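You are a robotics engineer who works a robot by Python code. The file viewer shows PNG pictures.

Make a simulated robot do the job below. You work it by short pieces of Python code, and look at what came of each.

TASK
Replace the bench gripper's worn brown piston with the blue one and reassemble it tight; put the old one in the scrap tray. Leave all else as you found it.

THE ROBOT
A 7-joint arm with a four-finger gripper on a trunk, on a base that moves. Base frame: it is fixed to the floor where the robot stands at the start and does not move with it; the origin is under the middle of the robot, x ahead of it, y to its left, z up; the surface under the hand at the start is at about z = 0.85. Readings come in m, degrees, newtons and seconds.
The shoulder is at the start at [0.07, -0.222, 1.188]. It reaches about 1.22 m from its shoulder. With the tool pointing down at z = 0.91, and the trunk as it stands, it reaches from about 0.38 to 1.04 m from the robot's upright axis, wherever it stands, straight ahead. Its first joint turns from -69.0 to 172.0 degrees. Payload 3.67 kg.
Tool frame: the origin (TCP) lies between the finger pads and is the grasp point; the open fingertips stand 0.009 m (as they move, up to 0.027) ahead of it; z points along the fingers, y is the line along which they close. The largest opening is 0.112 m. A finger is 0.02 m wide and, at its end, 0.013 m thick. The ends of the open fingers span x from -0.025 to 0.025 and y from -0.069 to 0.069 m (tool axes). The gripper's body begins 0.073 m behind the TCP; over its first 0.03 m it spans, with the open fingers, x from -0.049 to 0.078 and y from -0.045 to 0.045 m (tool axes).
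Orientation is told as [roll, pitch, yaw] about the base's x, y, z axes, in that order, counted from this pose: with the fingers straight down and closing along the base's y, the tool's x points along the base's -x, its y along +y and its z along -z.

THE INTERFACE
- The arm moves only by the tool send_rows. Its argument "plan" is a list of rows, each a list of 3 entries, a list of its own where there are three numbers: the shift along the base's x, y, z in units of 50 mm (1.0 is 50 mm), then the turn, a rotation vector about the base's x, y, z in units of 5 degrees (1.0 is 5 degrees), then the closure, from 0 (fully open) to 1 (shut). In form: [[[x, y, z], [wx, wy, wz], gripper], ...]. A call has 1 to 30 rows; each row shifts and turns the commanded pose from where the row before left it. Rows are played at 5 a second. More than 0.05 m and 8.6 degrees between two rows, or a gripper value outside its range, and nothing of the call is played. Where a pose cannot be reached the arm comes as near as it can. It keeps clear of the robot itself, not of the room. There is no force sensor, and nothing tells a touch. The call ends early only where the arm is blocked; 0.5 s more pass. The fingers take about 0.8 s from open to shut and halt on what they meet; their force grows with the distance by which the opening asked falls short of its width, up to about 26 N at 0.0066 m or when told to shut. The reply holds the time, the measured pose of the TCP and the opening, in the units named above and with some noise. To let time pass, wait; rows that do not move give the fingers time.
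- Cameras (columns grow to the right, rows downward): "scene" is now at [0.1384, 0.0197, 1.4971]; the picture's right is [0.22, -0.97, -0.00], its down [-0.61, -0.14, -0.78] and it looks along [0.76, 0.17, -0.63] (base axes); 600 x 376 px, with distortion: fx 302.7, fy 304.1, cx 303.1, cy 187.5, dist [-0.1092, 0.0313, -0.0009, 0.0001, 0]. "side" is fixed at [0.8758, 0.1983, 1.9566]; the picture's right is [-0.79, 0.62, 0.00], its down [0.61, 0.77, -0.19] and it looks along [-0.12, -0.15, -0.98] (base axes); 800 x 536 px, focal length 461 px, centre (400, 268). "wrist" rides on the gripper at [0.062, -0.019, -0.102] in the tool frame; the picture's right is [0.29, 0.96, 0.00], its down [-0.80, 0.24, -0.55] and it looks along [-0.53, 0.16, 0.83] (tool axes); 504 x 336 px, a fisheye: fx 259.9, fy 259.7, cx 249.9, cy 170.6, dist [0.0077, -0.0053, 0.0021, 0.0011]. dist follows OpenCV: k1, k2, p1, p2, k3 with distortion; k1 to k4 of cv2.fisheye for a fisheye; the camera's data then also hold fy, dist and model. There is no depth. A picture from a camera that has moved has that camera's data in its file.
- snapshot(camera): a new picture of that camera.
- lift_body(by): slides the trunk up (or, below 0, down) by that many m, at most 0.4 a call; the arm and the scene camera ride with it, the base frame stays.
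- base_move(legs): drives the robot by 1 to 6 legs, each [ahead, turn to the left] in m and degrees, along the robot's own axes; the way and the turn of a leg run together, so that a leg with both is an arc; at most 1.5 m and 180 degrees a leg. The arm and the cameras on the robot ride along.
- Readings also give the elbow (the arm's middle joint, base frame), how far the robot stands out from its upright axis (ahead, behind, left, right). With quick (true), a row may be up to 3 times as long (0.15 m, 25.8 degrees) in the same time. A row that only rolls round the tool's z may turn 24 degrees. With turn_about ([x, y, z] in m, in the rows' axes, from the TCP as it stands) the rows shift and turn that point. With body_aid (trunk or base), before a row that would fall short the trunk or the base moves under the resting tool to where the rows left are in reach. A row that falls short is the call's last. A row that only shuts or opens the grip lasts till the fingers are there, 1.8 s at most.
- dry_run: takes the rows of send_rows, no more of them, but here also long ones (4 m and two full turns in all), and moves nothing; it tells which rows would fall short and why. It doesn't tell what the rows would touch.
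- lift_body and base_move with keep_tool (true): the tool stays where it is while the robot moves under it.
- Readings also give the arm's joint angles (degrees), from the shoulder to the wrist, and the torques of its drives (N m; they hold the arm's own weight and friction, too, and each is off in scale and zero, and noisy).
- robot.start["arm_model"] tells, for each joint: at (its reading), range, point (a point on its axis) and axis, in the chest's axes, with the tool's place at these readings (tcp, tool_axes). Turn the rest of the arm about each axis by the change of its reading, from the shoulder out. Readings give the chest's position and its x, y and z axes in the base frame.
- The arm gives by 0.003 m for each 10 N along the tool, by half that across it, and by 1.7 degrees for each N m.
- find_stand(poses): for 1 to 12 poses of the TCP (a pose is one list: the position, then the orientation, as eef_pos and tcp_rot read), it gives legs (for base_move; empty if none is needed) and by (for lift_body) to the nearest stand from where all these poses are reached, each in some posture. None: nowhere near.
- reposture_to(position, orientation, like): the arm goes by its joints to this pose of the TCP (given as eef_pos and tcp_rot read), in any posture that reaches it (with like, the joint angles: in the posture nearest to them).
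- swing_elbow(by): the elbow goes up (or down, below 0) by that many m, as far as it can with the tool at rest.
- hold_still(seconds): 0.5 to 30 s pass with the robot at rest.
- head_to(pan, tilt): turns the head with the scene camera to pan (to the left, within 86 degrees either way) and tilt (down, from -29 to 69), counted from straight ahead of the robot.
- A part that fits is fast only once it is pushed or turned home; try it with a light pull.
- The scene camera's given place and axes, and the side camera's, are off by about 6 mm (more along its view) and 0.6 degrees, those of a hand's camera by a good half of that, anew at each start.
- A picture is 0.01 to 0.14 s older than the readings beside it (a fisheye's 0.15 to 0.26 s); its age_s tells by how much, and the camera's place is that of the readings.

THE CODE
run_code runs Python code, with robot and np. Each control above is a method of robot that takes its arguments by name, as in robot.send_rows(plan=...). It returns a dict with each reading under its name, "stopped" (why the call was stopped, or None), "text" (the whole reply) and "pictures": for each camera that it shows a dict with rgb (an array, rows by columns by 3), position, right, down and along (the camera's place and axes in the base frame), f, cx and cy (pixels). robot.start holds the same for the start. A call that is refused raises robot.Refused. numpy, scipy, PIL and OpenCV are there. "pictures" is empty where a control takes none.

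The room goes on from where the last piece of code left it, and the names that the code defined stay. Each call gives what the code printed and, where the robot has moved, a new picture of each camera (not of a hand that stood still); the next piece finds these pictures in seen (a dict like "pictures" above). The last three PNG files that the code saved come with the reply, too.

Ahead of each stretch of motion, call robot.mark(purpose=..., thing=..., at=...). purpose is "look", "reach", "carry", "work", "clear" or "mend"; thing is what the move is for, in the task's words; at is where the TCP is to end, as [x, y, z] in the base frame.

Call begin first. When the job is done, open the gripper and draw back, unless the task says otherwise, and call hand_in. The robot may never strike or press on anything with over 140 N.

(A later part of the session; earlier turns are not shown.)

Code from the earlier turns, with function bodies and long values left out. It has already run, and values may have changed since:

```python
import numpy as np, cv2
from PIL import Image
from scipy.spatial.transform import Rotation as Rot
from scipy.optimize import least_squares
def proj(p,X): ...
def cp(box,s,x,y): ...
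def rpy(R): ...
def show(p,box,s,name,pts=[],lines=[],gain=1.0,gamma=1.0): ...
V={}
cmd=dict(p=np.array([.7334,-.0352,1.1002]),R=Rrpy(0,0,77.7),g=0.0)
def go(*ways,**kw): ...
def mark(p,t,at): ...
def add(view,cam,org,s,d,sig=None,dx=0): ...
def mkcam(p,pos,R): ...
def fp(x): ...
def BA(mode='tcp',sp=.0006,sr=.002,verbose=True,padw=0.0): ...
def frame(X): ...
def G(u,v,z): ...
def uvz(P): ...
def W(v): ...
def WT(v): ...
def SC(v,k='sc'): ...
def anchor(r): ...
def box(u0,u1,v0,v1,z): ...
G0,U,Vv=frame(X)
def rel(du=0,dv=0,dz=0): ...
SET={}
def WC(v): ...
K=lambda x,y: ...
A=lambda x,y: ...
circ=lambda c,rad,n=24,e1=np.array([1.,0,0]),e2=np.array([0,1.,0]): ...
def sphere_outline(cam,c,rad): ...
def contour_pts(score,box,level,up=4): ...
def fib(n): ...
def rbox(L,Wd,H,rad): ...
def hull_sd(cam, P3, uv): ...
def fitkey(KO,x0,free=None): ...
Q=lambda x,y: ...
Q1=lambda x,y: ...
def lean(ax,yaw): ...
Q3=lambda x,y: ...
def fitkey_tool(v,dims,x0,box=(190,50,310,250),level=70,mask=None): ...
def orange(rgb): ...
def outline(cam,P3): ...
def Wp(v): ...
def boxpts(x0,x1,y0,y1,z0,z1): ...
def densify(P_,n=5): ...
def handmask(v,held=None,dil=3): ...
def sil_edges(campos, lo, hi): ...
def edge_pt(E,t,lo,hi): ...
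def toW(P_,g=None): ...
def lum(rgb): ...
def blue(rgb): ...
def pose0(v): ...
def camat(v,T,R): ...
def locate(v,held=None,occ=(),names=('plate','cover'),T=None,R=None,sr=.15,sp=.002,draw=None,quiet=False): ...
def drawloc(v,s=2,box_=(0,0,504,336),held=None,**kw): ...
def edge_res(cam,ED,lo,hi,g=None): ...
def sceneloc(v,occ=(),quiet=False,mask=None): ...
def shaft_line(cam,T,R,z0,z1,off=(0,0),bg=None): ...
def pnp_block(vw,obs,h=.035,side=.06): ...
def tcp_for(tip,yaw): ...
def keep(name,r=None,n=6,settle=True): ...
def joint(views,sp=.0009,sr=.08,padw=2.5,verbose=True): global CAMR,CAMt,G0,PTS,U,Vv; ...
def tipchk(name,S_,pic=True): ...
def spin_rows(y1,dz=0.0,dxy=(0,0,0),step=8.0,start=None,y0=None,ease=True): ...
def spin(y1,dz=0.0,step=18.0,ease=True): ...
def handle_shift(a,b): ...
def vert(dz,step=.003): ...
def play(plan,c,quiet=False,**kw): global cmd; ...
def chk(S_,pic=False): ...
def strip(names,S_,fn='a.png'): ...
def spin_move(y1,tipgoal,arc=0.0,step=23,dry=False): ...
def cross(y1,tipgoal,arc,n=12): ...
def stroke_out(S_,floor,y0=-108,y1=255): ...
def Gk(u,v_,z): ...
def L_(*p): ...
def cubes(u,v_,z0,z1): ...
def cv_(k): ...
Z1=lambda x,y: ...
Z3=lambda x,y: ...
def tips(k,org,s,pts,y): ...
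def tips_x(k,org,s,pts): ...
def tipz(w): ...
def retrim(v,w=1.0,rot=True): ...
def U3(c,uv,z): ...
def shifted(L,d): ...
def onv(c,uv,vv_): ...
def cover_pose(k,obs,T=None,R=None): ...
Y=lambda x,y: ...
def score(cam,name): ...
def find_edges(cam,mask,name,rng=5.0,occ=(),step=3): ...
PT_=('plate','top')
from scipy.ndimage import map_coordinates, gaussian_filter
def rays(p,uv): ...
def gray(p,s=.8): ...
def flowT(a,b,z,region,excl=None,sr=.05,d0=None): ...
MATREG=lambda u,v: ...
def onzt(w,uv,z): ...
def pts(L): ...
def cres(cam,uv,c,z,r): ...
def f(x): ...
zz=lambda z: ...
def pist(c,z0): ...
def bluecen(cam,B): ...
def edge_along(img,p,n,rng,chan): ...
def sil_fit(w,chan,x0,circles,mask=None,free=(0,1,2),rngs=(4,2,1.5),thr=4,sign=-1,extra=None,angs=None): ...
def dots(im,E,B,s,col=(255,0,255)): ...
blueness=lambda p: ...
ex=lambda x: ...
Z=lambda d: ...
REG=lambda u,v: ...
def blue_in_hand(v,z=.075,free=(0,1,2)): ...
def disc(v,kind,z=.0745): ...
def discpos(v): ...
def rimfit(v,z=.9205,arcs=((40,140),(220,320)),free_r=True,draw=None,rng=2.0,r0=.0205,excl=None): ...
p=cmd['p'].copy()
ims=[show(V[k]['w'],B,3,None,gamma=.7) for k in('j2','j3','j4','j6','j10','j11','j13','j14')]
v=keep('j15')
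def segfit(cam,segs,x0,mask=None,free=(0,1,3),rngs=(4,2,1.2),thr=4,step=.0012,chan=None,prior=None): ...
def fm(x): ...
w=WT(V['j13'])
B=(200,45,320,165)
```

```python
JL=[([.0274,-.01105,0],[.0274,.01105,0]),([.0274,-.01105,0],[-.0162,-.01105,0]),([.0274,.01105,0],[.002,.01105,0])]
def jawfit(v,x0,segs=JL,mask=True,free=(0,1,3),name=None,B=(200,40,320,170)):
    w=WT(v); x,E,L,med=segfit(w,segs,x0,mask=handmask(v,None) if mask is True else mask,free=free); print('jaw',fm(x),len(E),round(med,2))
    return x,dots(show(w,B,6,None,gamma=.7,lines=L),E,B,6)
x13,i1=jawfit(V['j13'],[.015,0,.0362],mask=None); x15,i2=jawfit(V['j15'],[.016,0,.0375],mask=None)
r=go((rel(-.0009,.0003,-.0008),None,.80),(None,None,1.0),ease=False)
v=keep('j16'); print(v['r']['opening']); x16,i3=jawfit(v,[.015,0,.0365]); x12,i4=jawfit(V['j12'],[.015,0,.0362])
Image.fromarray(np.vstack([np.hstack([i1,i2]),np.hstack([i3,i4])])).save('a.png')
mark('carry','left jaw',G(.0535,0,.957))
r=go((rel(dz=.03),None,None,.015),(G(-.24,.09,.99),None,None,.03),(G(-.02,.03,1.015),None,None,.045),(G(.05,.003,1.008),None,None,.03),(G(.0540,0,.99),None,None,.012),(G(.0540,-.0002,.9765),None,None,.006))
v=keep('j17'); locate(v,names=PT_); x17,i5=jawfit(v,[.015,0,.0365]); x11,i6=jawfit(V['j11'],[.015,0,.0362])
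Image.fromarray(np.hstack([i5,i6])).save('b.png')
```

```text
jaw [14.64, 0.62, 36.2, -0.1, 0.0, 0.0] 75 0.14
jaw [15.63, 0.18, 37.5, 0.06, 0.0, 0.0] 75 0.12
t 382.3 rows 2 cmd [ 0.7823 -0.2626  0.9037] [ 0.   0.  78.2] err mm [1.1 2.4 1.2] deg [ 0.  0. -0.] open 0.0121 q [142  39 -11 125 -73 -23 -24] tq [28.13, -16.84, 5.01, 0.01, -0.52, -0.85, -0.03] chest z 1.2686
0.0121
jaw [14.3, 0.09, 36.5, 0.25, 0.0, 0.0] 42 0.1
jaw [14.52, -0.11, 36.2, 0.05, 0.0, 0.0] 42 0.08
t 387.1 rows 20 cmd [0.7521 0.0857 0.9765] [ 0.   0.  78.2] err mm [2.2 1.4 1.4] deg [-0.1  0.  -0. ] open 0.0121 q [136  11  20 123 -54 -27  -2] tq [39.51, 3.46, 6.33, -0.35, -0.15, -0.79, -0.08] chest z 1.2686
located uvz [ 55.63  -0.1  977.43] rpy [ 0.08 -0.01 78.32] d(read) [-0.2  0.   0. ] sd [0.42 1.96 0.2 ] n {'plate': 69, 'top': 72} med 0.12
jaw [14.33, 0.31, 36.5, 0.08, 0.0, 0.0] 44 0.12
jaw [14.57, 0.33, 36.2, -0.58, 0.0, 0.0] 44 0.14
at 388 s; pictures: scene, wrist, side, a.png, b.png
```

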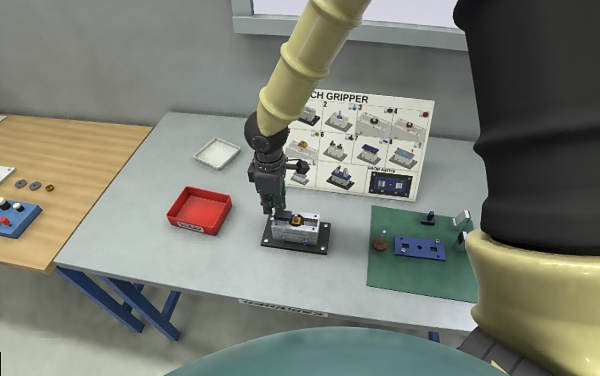

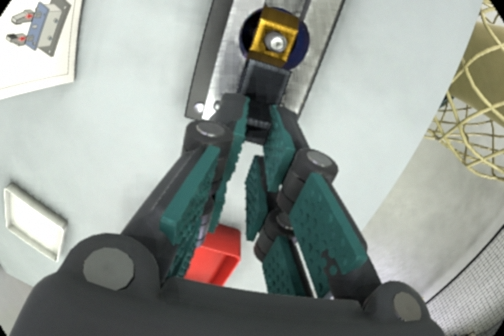

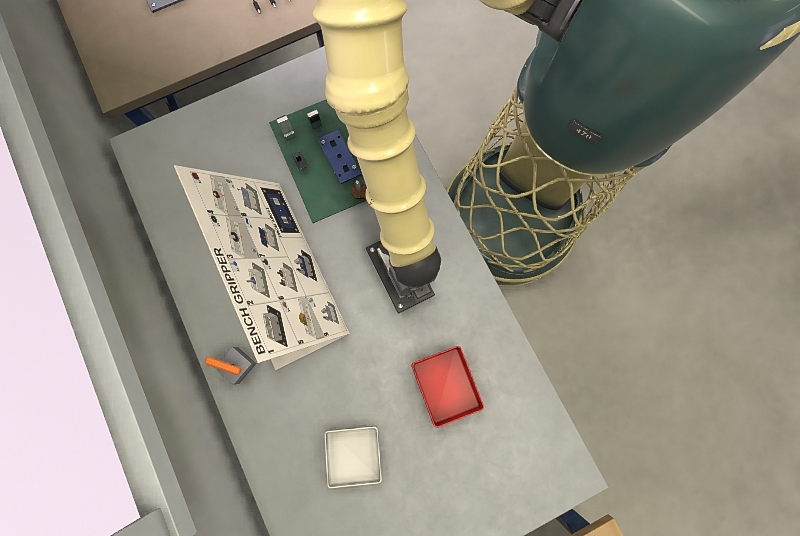

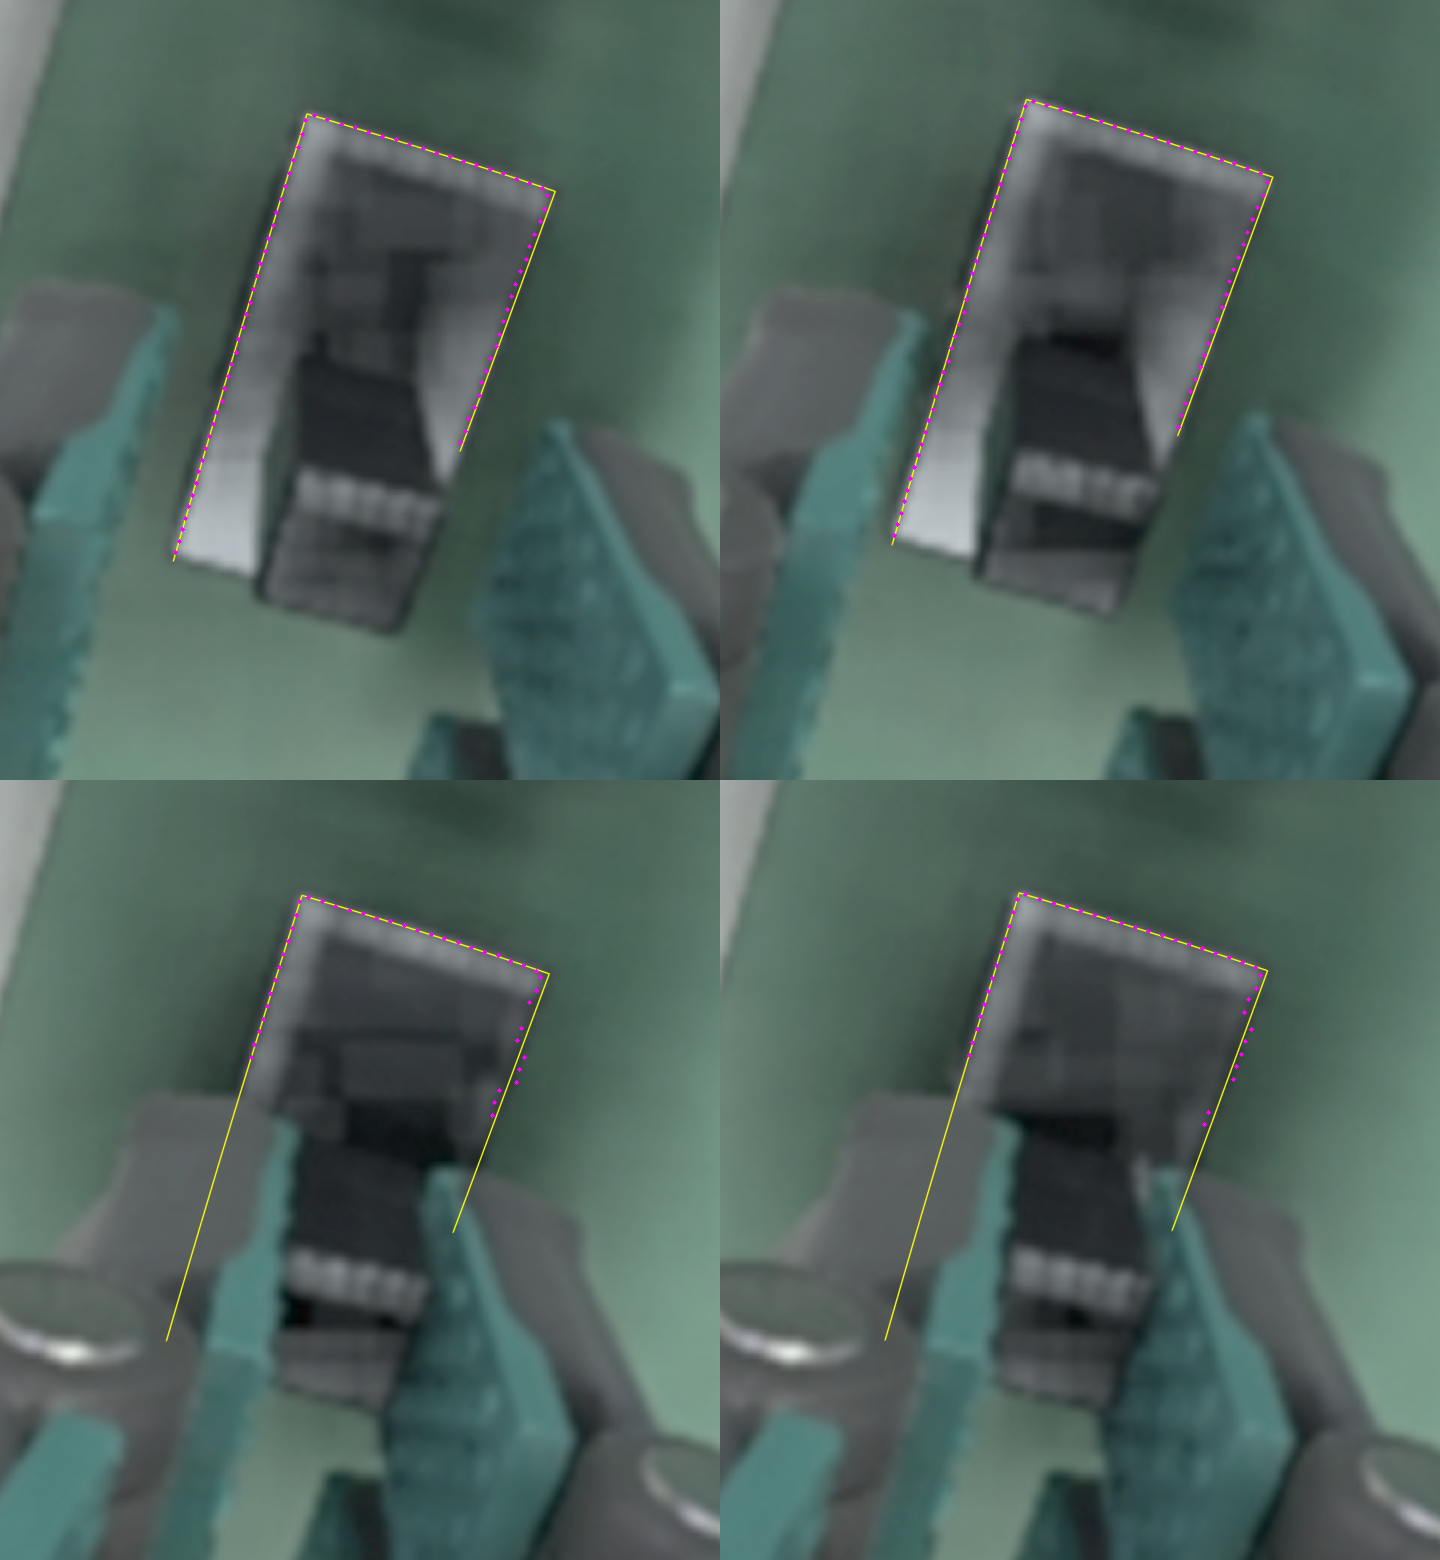

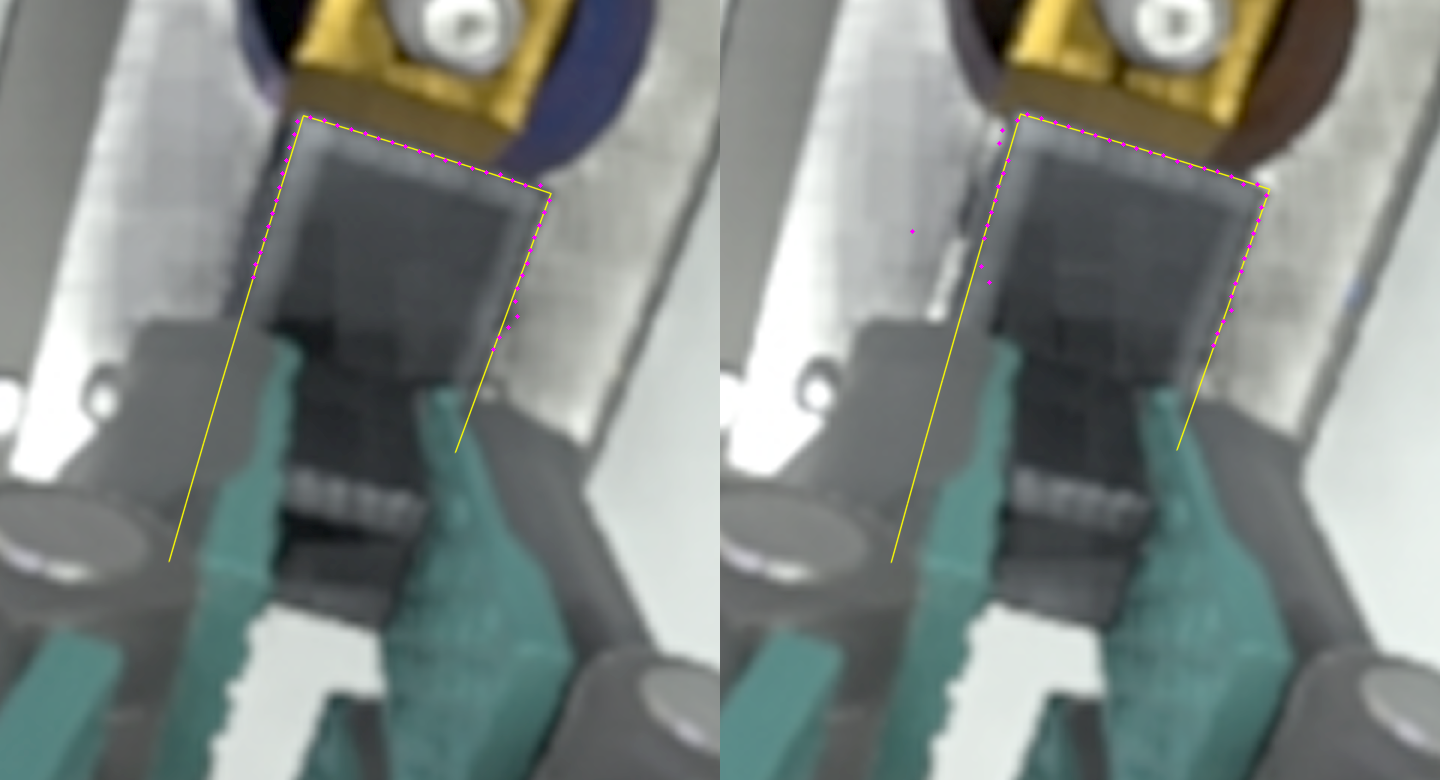

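```python
def rimoff(v,arcs=((45,135),(225,315))):
    cam=camat(v,v['T'],v['R']); ch=gaussian_filter(v['w']['rgb'].astype(float).mean(2),.5); m=handmask(v,None); x=np.array([0,0,.0202]); z=.9205
    for rg in(4,2,1.2):
        E=[]
        for a0,a1 in arcs:
            for a in np.radians(np.arange(a0,a1+1,2)):
                e=U*np.cos(a)+Vv*np.sin(a); c=G(x[0],x[1],z); p,q=proj(cam,[c+e*x[2],c+e*(x[2]+.001)]); n=(q-p)/np.linalg.norm(q-p)
                if p[1]<5 or m[int(p[1]),int(p[0])]: continue
                t,g=edge_along(None,p,n,rg,ch); i=np.argmax(np.where(np.abs(t)<=rg,g,-1e9))
                if g[i]<8 or abs(t[i])>=rg: continue
                E.append(p+n*(t[i]+.125*(g[i-1]-g[i+1])/(g[i-1]-2*g[i]+g[i+1])))
        E=np.array(E); x=least_squares(lambda x:cres(cam,E,G(x[0],x[1],0),z,x[2])/.15,x,x_scale=1e-3,loss='cauchy').x
    return x,len(E)
def locL(v):
    if 'T' not in v: locate(v,names=PT_,quiet=True)
    x,n=rimoff(v); t=uvz(v['T'])-[x[0]+.0003,0,0]; print('T',np.round(t*1e3,2),'rim',np.round(x*1e3,2),n,'rpy',np.round(rpy(v['R']),2),'cmd',np.round(uvz(v['cmd']['p'])*1e3,1)); return t
for k in['j8','j9','j10','j11','j17']: print(k,end=' '); locL(V[k])
x,im=jawfit(V['j9'],[.015,0,.0365],mask=None); x,im2=jawfit(V['j10'],[.015,0,.0365])
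Image.fromarray(np.hstack([im,im2])).save('a.png')
```

```text
j8 T [ 52.5    0.07 986.32] rim [-0.2   0.02 20.15] 92 rpy [-0.19 -0.15 78.26] cmd [ 53.5  -0.  987. ]
j9 T [ 53.76   0.39 957.16] rim [-0.33 -0.15 20.29] 92 rpy [-0.2  -0.12 78.24] cmd [ 53.5  -0.  957. ]
j10 T [ 53.41  -0.21 957.72] rim [ 1.01 -0.37 20.45] 92 rpy [-0.08 -0.08 78.23] cmd [ 53.5  -0.3 957. ]
j11 T [ 53.13  -1.15 980.26] rim [ 1.41  0.02 20.16] 92 rpy [-0.07 -0.15 78.26] cmd [ 53.5  -0.3 981. ]
j17 T [ 53.55  -0.1  977.43] rim [ 1.78 -0.03 20.18] 92 rpy [ 0.08 -0.01 78.32] cmd [ 54.   -0.2 976.5]
jaw [16.94, -0.39, 36.5, 0.73, 0.0, 0.0] 74 0.32
jaw [14.77, -0.5, 36.5, 0.28, 0.0, 0.0] 45 0.12
at 388 s; pictures: a.png
```

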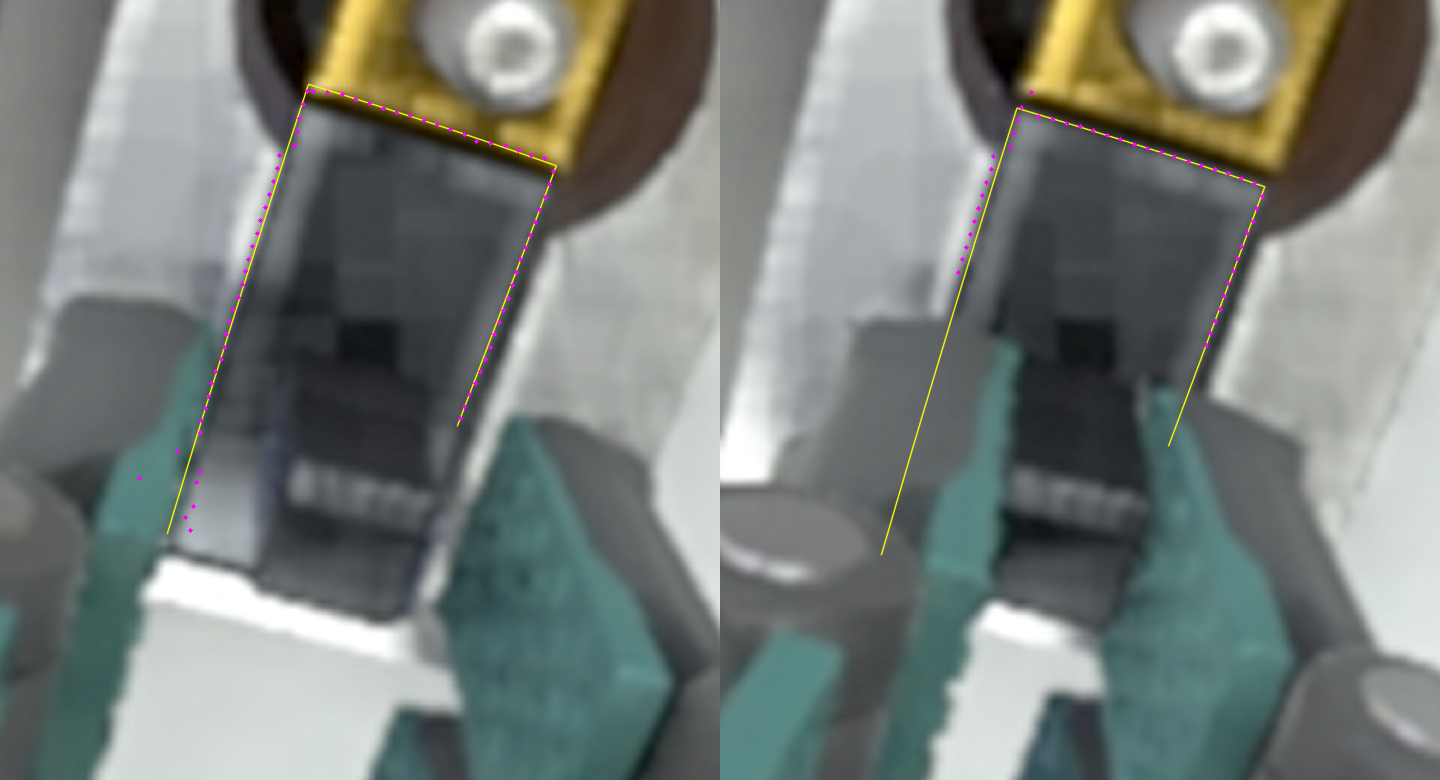

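```python
r=go((rel(-.0003,0,-.003),None,None,.002),(rel(-.0003,0,-.0085),None,None,.002),ease=False); v=keep('j18'); t=locL(v); x,im=jawfit(v,[.0145,0,.0365]); print(v['r']['joint torques'])
if t[2]-cmd['p'][2]<.0016:
    mark('work','left jaw',G(.0535,0,.957))
    p=rel(np.clip(.0532-t[0],-.0005,.0005),0,0); p[2]=.9535
    r=go((p,None,None,.003),ease=False); v=keep('j19'); t=locL(v); x,im2=jawfit(v,[.0145,0,.0365]); print(v['r']['joint torques']); im=np.hstack([im,im2,jawfit(V['j10'],[.015,0,.0365])[1]])
Image.fromarray(im).save('a.png')
```

```text
t 389.0 rows 5 cmd [0.7521 0.0854 0.968 ] [ 0.   0.  78.2] err mm [0.2 0.5 1.6] deg [-0.1  0.  -0. ] open 0.0121 q [136  11  20 123 -54 -26  -2] tq [40.14, 4.07, 7.26, -0.62, -0.3, -0.78, -0.15] chest z 1.2686
T [ 52.97   0.38 969.52] rim [ 1.15 -0.17 20.26] 92 rpy [-0.01 -0.04 78.35] cmd [ 53.7  -0.2 968. ]
jaw [14.3, 0.39, 36.5, -0.09, 0.0, 0.0] 44 0.1
[38.49, 3.42, 5.99, -1.2, -0.3, -0.55, -0.1]
t 390.7 rows 5 cmd [0.7521 0.0857 0.9535] [ 0.   0.  78.2] err mm [-0.2  0.2  3.7] deg [-0.1  0.   0.1] open 0.0121 q [135   9  19 123 -55 -25  -1] tq [37.72, 4.18, 4.49, 0.31, -0.43, -0.38, -0.18] chest z 1.2687
T [ 52.86  -0.51 957.22] rim [ 1.51 -0.21 20.35] 92 rpy [ 0.03  0.12 78.3 ] cmd [ 53.9  -0.2 953.5]
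jaw [15.85, 0.07, 36.5, 0.4, 0.0, 0.0] 46 0.2
[37.64, 3.19, 6.13, -1.68, -0.28, -0.47, -0.08]
jaw [14.77, -0.5, 36.5, 0.28, 0.0, 0.0] 45 0.12
at 391 s; pictures: scene, wrist, side
```

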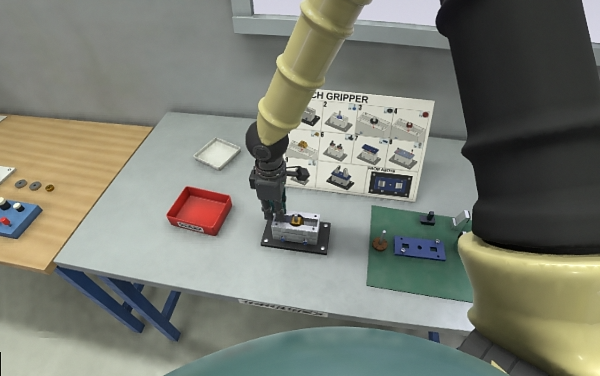

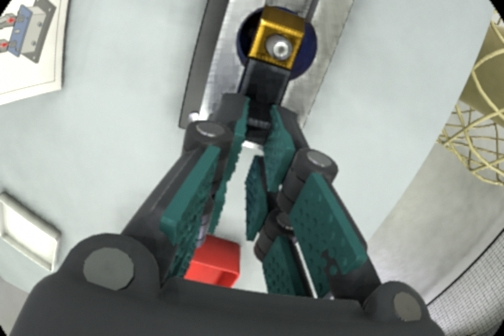

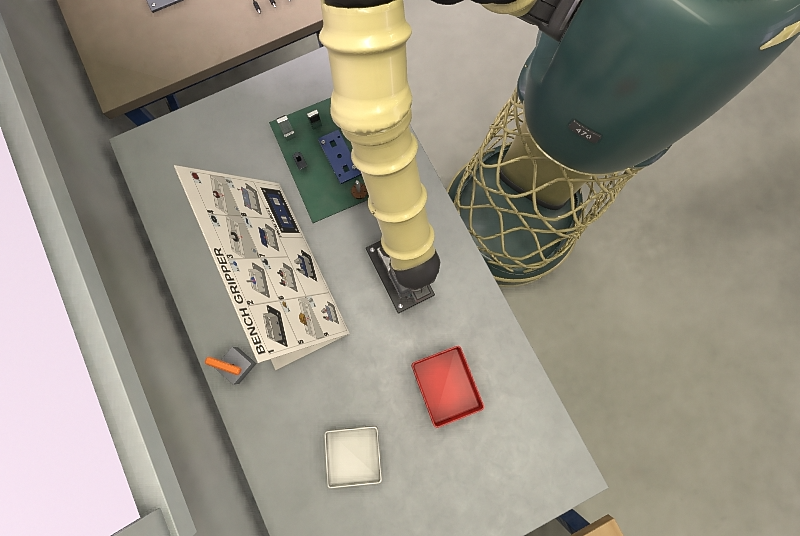

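```python
B=(215,15,325,160)
Image.fromarray(np.hstack([show(V[k]['w'],B,7,None,gamma=.6) for k in('j19','j10')])).save('b.png')
```

```text
at 391 s; pictures: b.png
```

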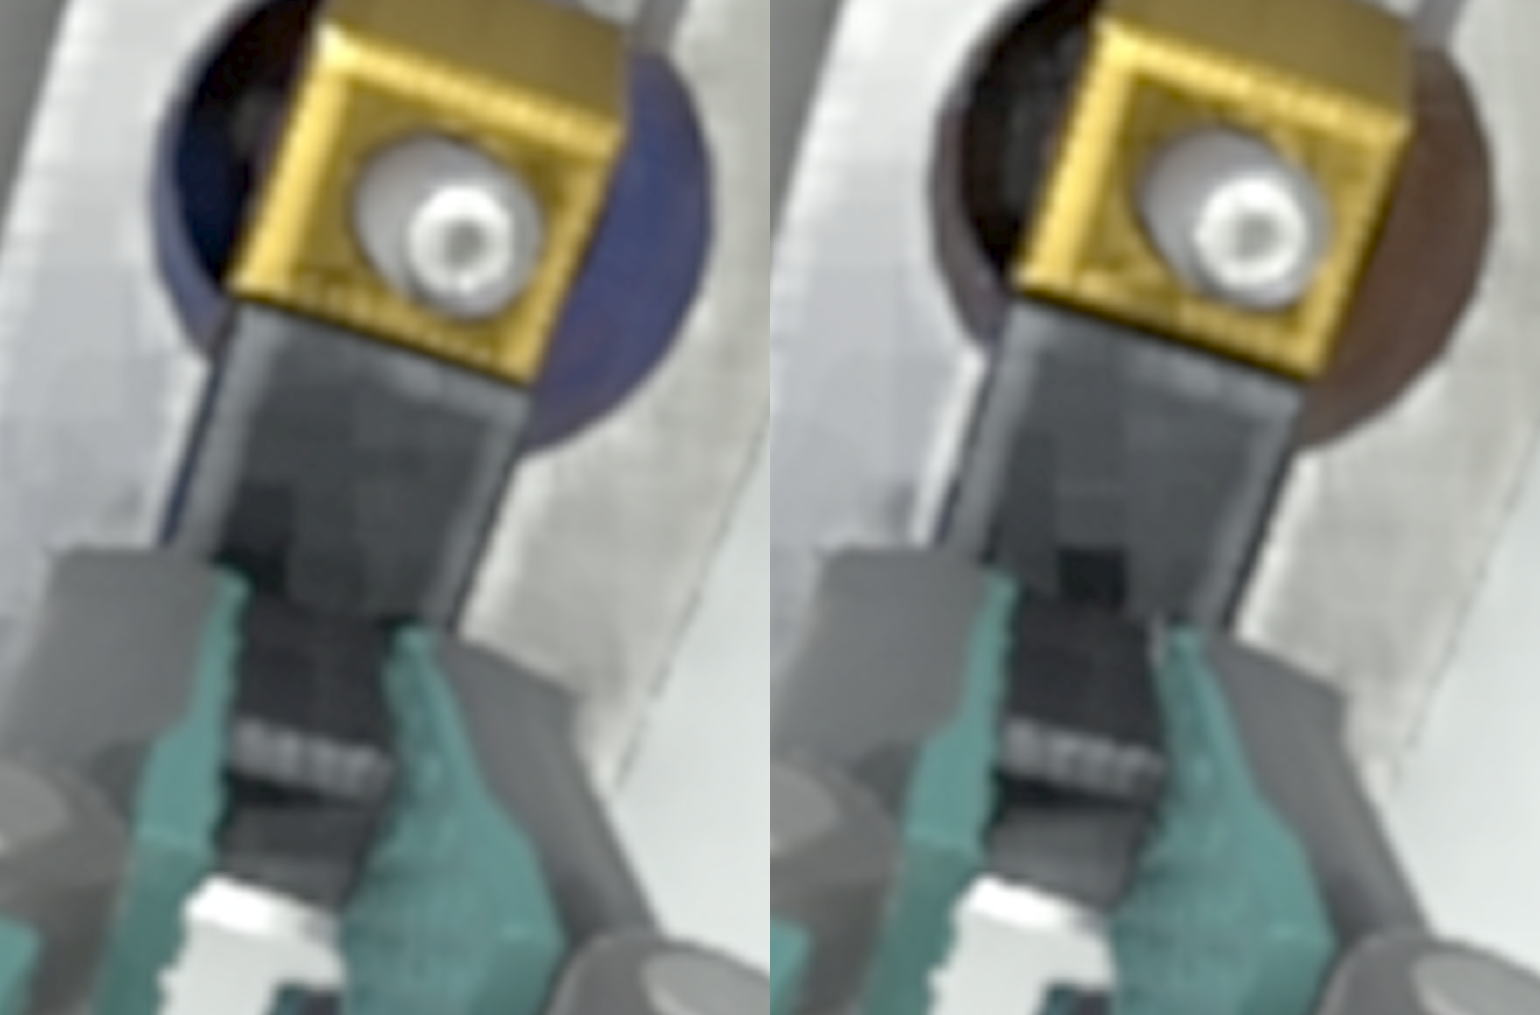

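```python
mark('clear','left jaw',G(.0535,0,.99))
p=cmd['p'].copy(); p[2]=.9567
r=go((p,None,None),(None,None,.77),ease=False); v=keep('j20')
mark('reach','right jaw',G(-.385,.10,.9037))
r=go((rel(dz=.03),None,None,.02),(G(.0,.03,1.0),None,.74,.035),(G(-.34,.095,.975),None,None,.048),(G(-.385,.10,.945),None,None,.028),(G(-.3855,.10,.9035),None,.76,.015))
v=keep('j21')
JR=[([-.0274,-.01105,0],[.0162,-.01105,0]),([.0162,-.01105,0],[.0162,.01105,0]),([.0162,.01105,0],[-.012,.01105,0])]
B=(190,100,310,230)
x6,i1=jawfit(V['j6'],[-.015,0,.0362],segs=JR,mask=None,B=B); x21,i2=jawfit(v,[-.015,0,.0362],segs=JR,mask=None,B=B)
x=flowT(V['j6'],v,.868,lambda u,v:(u<-.33)&(u>-.40)&(v>.08)&(v<.12))
Image.fromarray(np.hstack([i1,i2])).save('a.png')
B=(200,15,325,170)
Image.fromarray(np.hstack([show(V[k]['w'],B,6,None,gamma=.6) for k in('j20','j9')])).save('b.png')
```

```text
t 392.0 rows 2 cmd [0.7521 0.0857 0.9567] [ 0.   0.  78.2] err mm [0.6 1.2 2.2] deg [-0.1  0.1 -0. ] open 0.0257 q [135  10  19 123 -54 -25  -1] tq [39.5, 2.54, 6.02, -0.93, -0.35, -0.58, -0.05] chest z 1.2686
t 396.5 rows 18 cmd [ 0.7607 -0.365   0.9035] [ 0.   0.  78.2] err mm [ 1.  -1.   0.9] deg [0.1 0.2 0.1] open 0.0276 q [153  48 -24 123 -73 -26 -36] tq [22.87, -27.67, 8.38, -0.28, -0.49, -0.64, 0.11] chest z 1.2669
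jaw [-16.21, 0.23, 36.2, -0.08, 0.0, 0.0] 77 0.08
jaw [-15.21, 0.53, 36.2, -0.27, 0.0, 0.0] 77 0.12
moved uvz mm [-0.27  0.47  1.7 ] asked [-0.5  0.   0.3] rot [ 0.85 -0.03 -0.5 ] n 1972 res 0.4
at 397 s; pictures: scene, wrist, side, a.png, b.png
```

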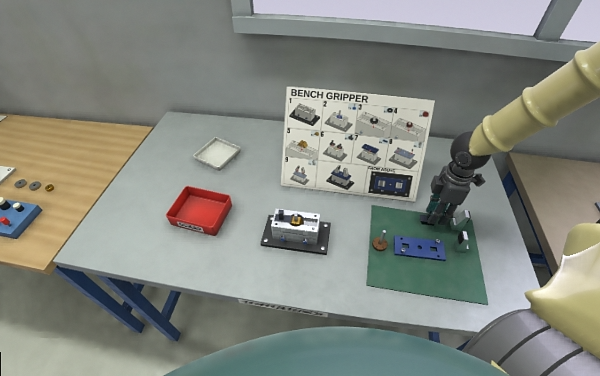

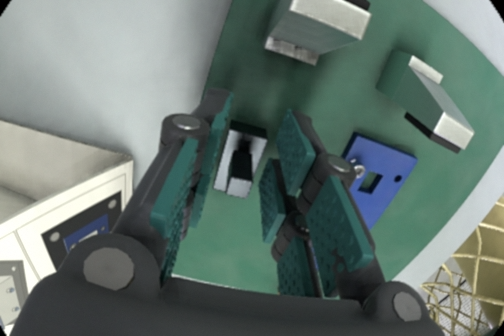

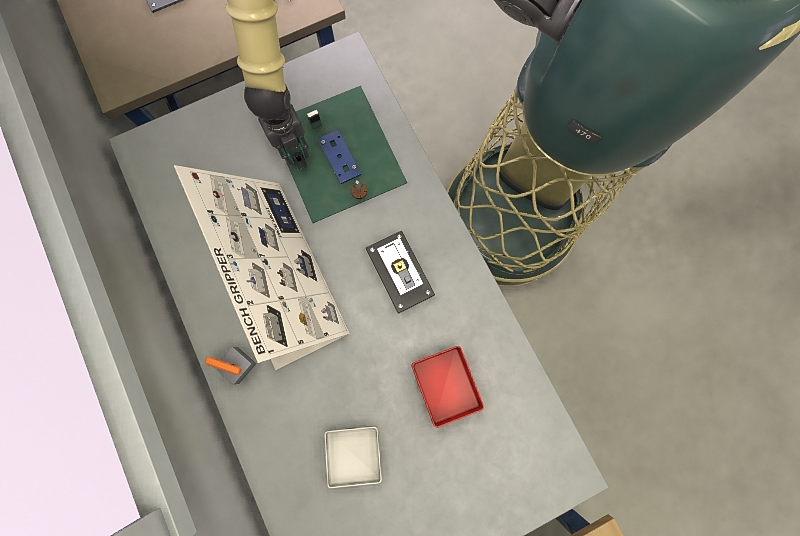

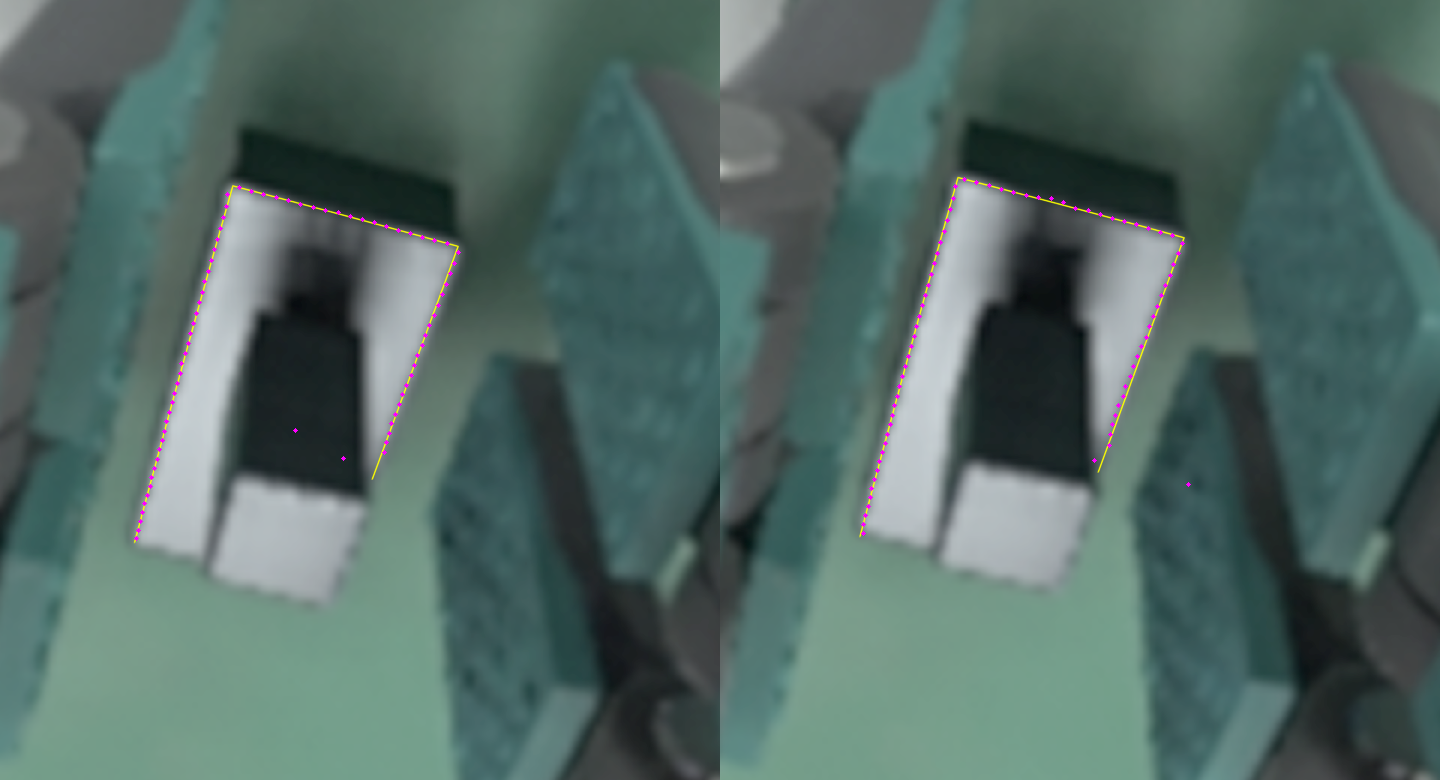

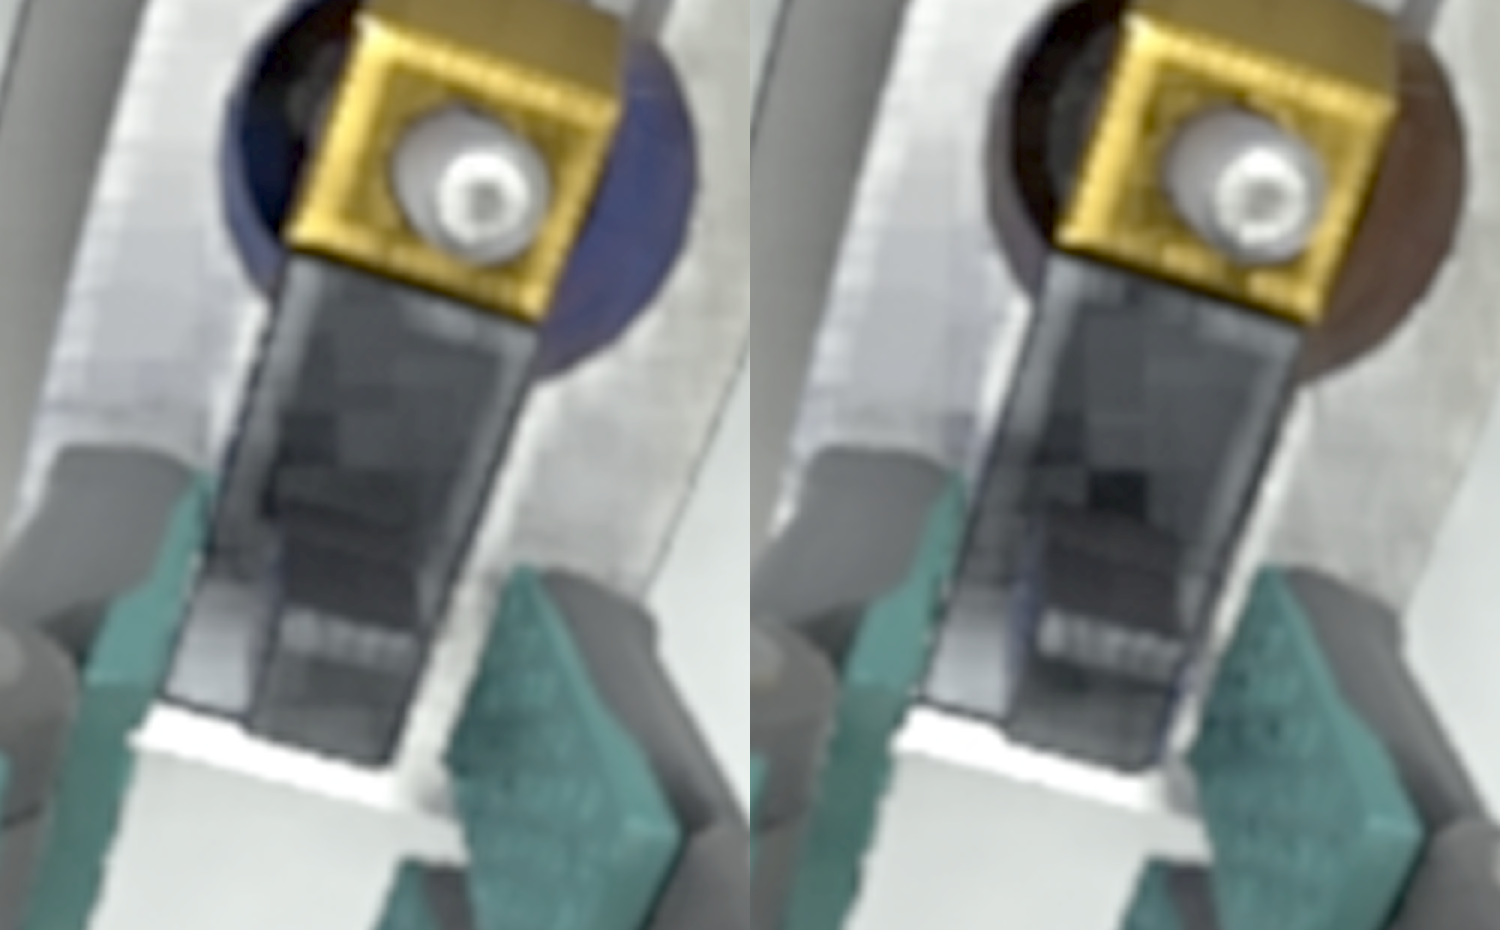

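```python
r=go((rel(0,-.0005,0),None,.82),(None,None,1.0),ease=False)
v=keep('j22'); print(v['r']['opening'])
mark('carry','right jaw',G(-.0535,0,.957))
r=go((rel(dz=.03),None,None,.015),(G(-.345,.09,.99),None,None,.03),(G(-.12,.02,1.005),None,None,.045),(G(-.060,.002,.998),None,None,.03),(G(-.054,0,.987),None,None,.012),(G(-.054,-.0002,.9765),None,None,.006))
v=keep('j23'); locate(v,names=PT_)
B=(190,100,310,240)
Image.fromarray(np.hstack([show(V[k]['w'],B,5,None,gamma=.7) for k in('j22','j5','j23','j3')])).save('a.png')
PTOP=[([.0055,-.004,-.026],[.0055,.004,-.026]),([-.0055,-.003,-.026],[-.0055,.004,-.026])]
for k in('j2','j3','j4','j5','j22','j23'):
    x,E,L,med=segfit(WT(V[k]),PTOP,[-.0153,0,.0362],free=(0,),step=.0006,rngs=(3,1.5)); print(k,fm(x)[:1],len(E),round(med,2),np.round(uvz(V[k]['T'])*1e3,2) if 'T' in V[k] else None,np.round(rpy(V[k]['R']),2) if 'T' in V[k] else None)
```

```text
t 398.4 rows 2 cmd [ 0.7602 -0.3649  0.9035] [ 0.   0.  78.2] err mm [0.  1.5 1.4] deg [-0.4  0.3  0.1] open 0.0119 q [152  47 -23 124 -74 -26 -35] tq [22.78, -26.92, 8.46, 1.8, -0.45, -0.6, 0.05] chest z 1.2669
0.0119
t 403.0 rows 18 cmd [ 0.7301 -0.02    0.9765] [ 0.   0.  78.2] err mm [1.8 0.8 1.7] deg [-0.2  0.1  0.2] open 0.0119 q [142  16  10 131 -60 -22  -5] tq [35.14, -0.85, 5.6, 0.4, -0.42, -0.79, -0.16] chest z 1.2684
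located uvz [-53.92   0.47 978.15] rpy [ 0.02  0.16 78.29] d(read) [ 0.4 -1.  -0.4] sd [0.32 0.31 0.41] n {'plate': 62, 'top': 3} med 0.09
j2 [-16.77] 24 0.24 [-53.91  -0.74 956.73] [ 0.13  0.05 78.18]
j3 [-16.76] 25 0.32 [-53.24   0.24 965.06] [ 0.26  0.05 78.17]
j4 [-16.74] 25 0.24 [ -85.04    4.19 1005.3 ] [ 0.23  0.12 78.16]
j5 [-16.61] 25 0.14 None None
Traceback (most recent call last):
  File "code134", line 10, in <module>
    x,E,L,med=segfit(WT(V[k]),PTOP,[-.0153,0,.0362],free=(0,),step=.0006,rngs=(3,1.5)); print(k,fm(x)[:1],len(E),round(med,2),np.round(uvz(V[k]['T'])*1e3,2) if 'T' in V[k] else None,np.round(rpy(V[k]['R']),2) if 'T' in V[k] else None)
              ~~~~~~^^^^^^^^^^^^^^^^^^^^^^^^^^^^^^^^^^^^^^^^^^^^^^^^^^^^^^^^^^^^^^^^^^
  File "code128", line 23, in segfit
    s=least_squares(f,x[fr],x_scale=1e-3,loss='cauchy'); x[fr]=s.x
  File "code128", line 21, in f
    z=x.copy(); z[fr]=y; p=proj(cam,X(z,PP)); q=proj(cam,X(z,PP+DD*.001)); t=q-p; t/=np.linalg.norm(t,axis=1)[:,None]
                                    ~^^^^^^
  File "code128", line 7, in <lambda>
    X=lambda x,P:np.asarray(P,float)@Rot.from_rotvec([x[4],x[5],x[3]]).as_matrix().T+x[:3]
                 ~~~~~~~~~~~~~~~~~~~^~~~~~~~~~~~~~~~~~~~~~~~~~~~~~~~~~~~~~~~~~~~~~~~
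ValueError: matmul: Input operand 1 has a mismatch in its core dimension 0, with gufunc signature (n?,k),(k,m?)->(n?,m?) (size 3 is different from 0)
at 403 s; pictures: scene, wrist, side
```

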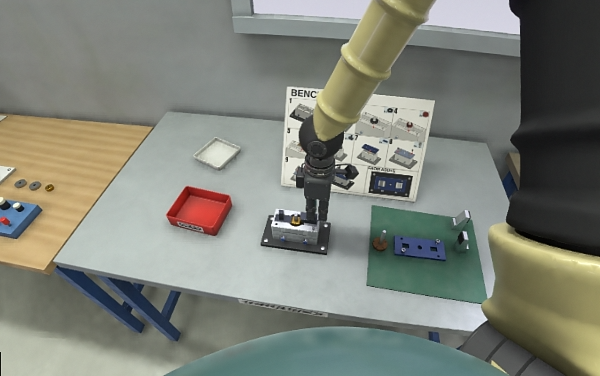

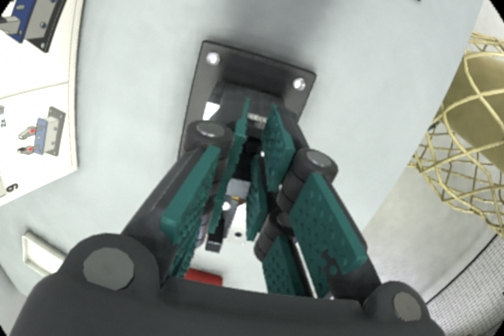

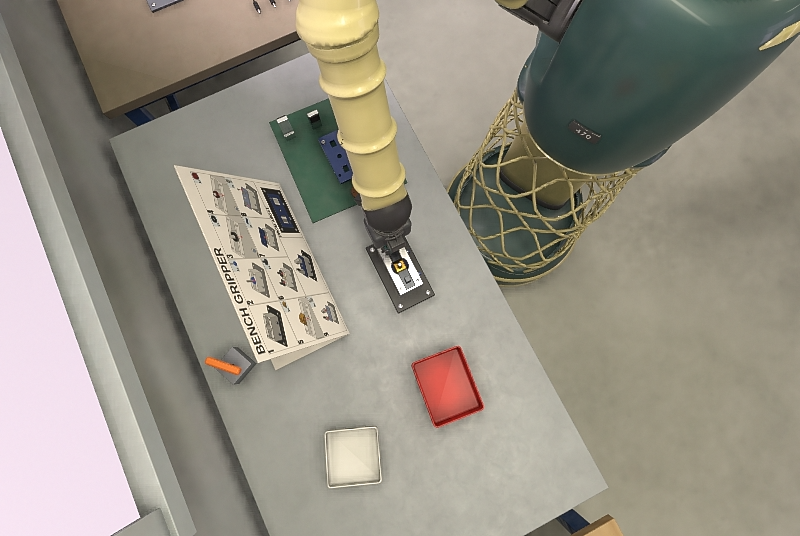

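```python
B=(205,110,285,215)
Image.fromarray(np.hstack([show(V[k]['w'],B,6,None,gamma=.7) for k in('j22','j5','j23','j3')])).save('a.png')
for k in('j5','j22','j23'):
    for x0 in(-.0135,-.0145):
        try:
            x,E,L,med=segfit(WT(V[k]),PTOP,[x0,0,.0362],free=(0,),step=.0006,rngs=(4,1.5)); print(k,fm(x)[:1],len(E),round(med,2))
        except Exception as e: print(k,'none')
```

```text
j5 none
j5 [-16.61] 25 0.14
j22 [-14.58] 2 0.08
j22 [-14.58] 2 0.08
j23 [-14.78] 1 0.0
j23 [-16.94] 1 0.0
at 403 s; pictures: a.png
```

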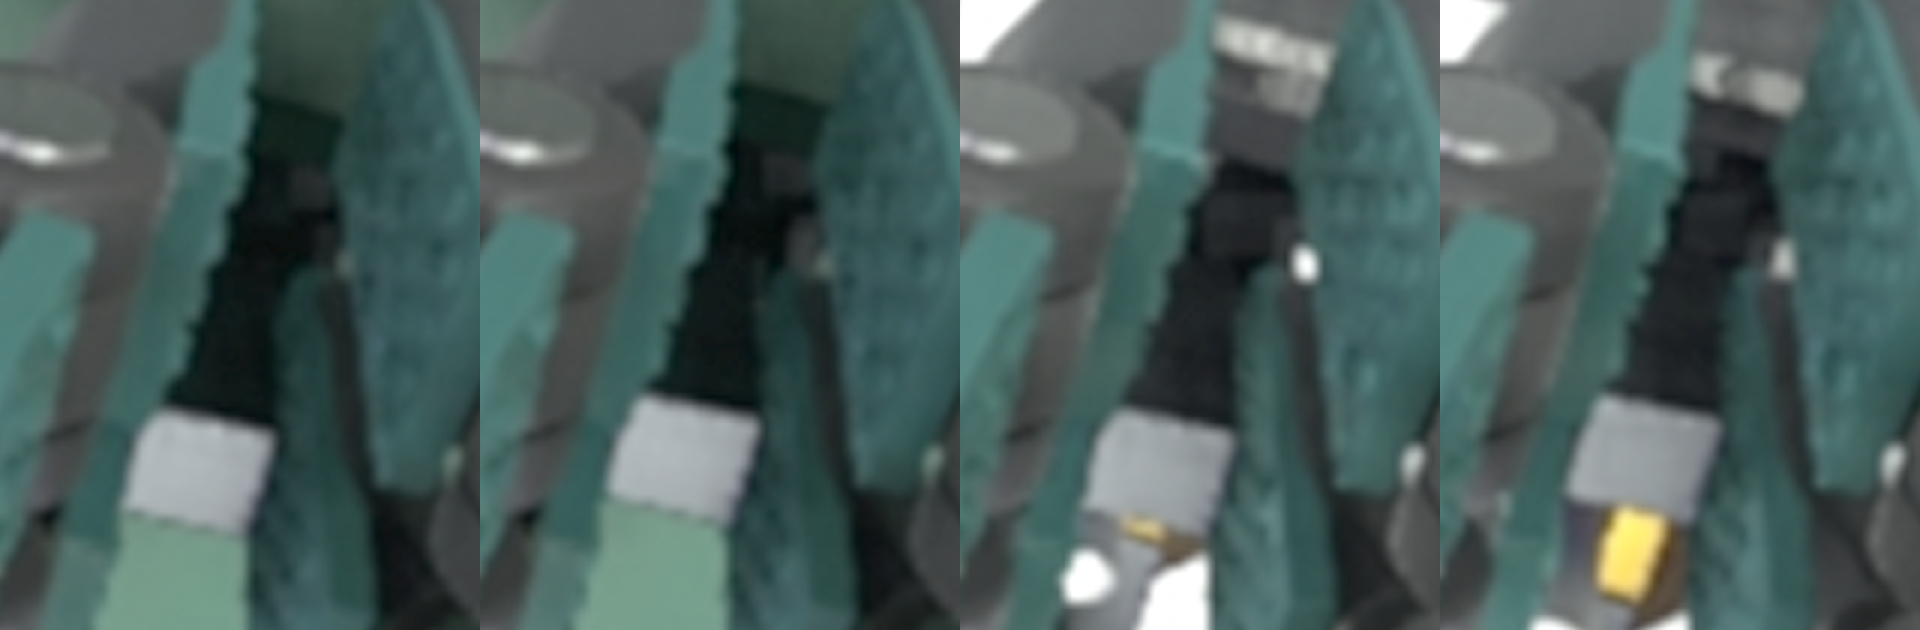

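```python
r=go((rel(-.0006,-.0006,-.003),None,None,.002),ease=False); v=keep('j24'); locate(v,names=PT_); t=uvz(v['T'])
e=np.array([-.0547,-.0003])-t[:2]; print(e); e=np.clip(e*.6,-.0005,.0005)
r=go((rel(e[0],e[1],-.001),None,None),(rel(e[0],e[1],-.0065),None,None,.002),ease=False); v=keep('j25'); locate(v,names=PT_); print(uvz(cmd['p']),v['r']['joint torques'])
B=(205,100,285,225)
Image.fromarray(np.hstack([show(V[k]['w'],B,6,None,gamma=.7) for k in('j24','j25','j3')])).save('a.png')
```

```text
t 404.2 rows 2 cmd [ 0.7294 -0.0205  0.9735] [ 0.   0.  78.2] err mm [0.5 0.2 2.2] deg [-0.2  0.1  0.2] open 0.0119 q [141  16  10 132 -60 -22  -4] tq [34.76, -0.7, 5.98, 1.12, -0.31, -0.53, 0.2] chest z 1.2684
located uvz [-54.87  -0.98 975.01] rpy [ 0.05  0.22 78.3 ] d(read) [-0.2 -0.7 -0.7] sd [0.33 0.35 0.4 ] n {'plate': 62, 'top': 3} med 0.1
[0.0002 0.0007]
t 406.1 rows 4 cmd [ 0.7298 -0.0204  0.967 ] [ 0.   0.  78.2] err mm [0.8 0.1 2.4] deg [-0.2  0.   0.2] open 0.0119 q [141  16  10 131 -62 -21  -3] tq [35.74, -1.0, 4.98, -0.02, -0.42, -0.92, -0.09] chest z 1.2705
located uvz [-54.03  -0.45 969.88] rpy [ 0.08  0.24 78.29] d(read) [ 0.5  0.1 -0.6] sd [0.33 0.34 0.38] n {'plate': 66, 'top': 2} med 0.1
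[-0.0545 -0.0004  0.967 ] [36.47, -1.9, 5.77, 0.18, -0.19, -0.38, 0.04]
at 407 s; pictures: scene, wrist, side, a.png
```

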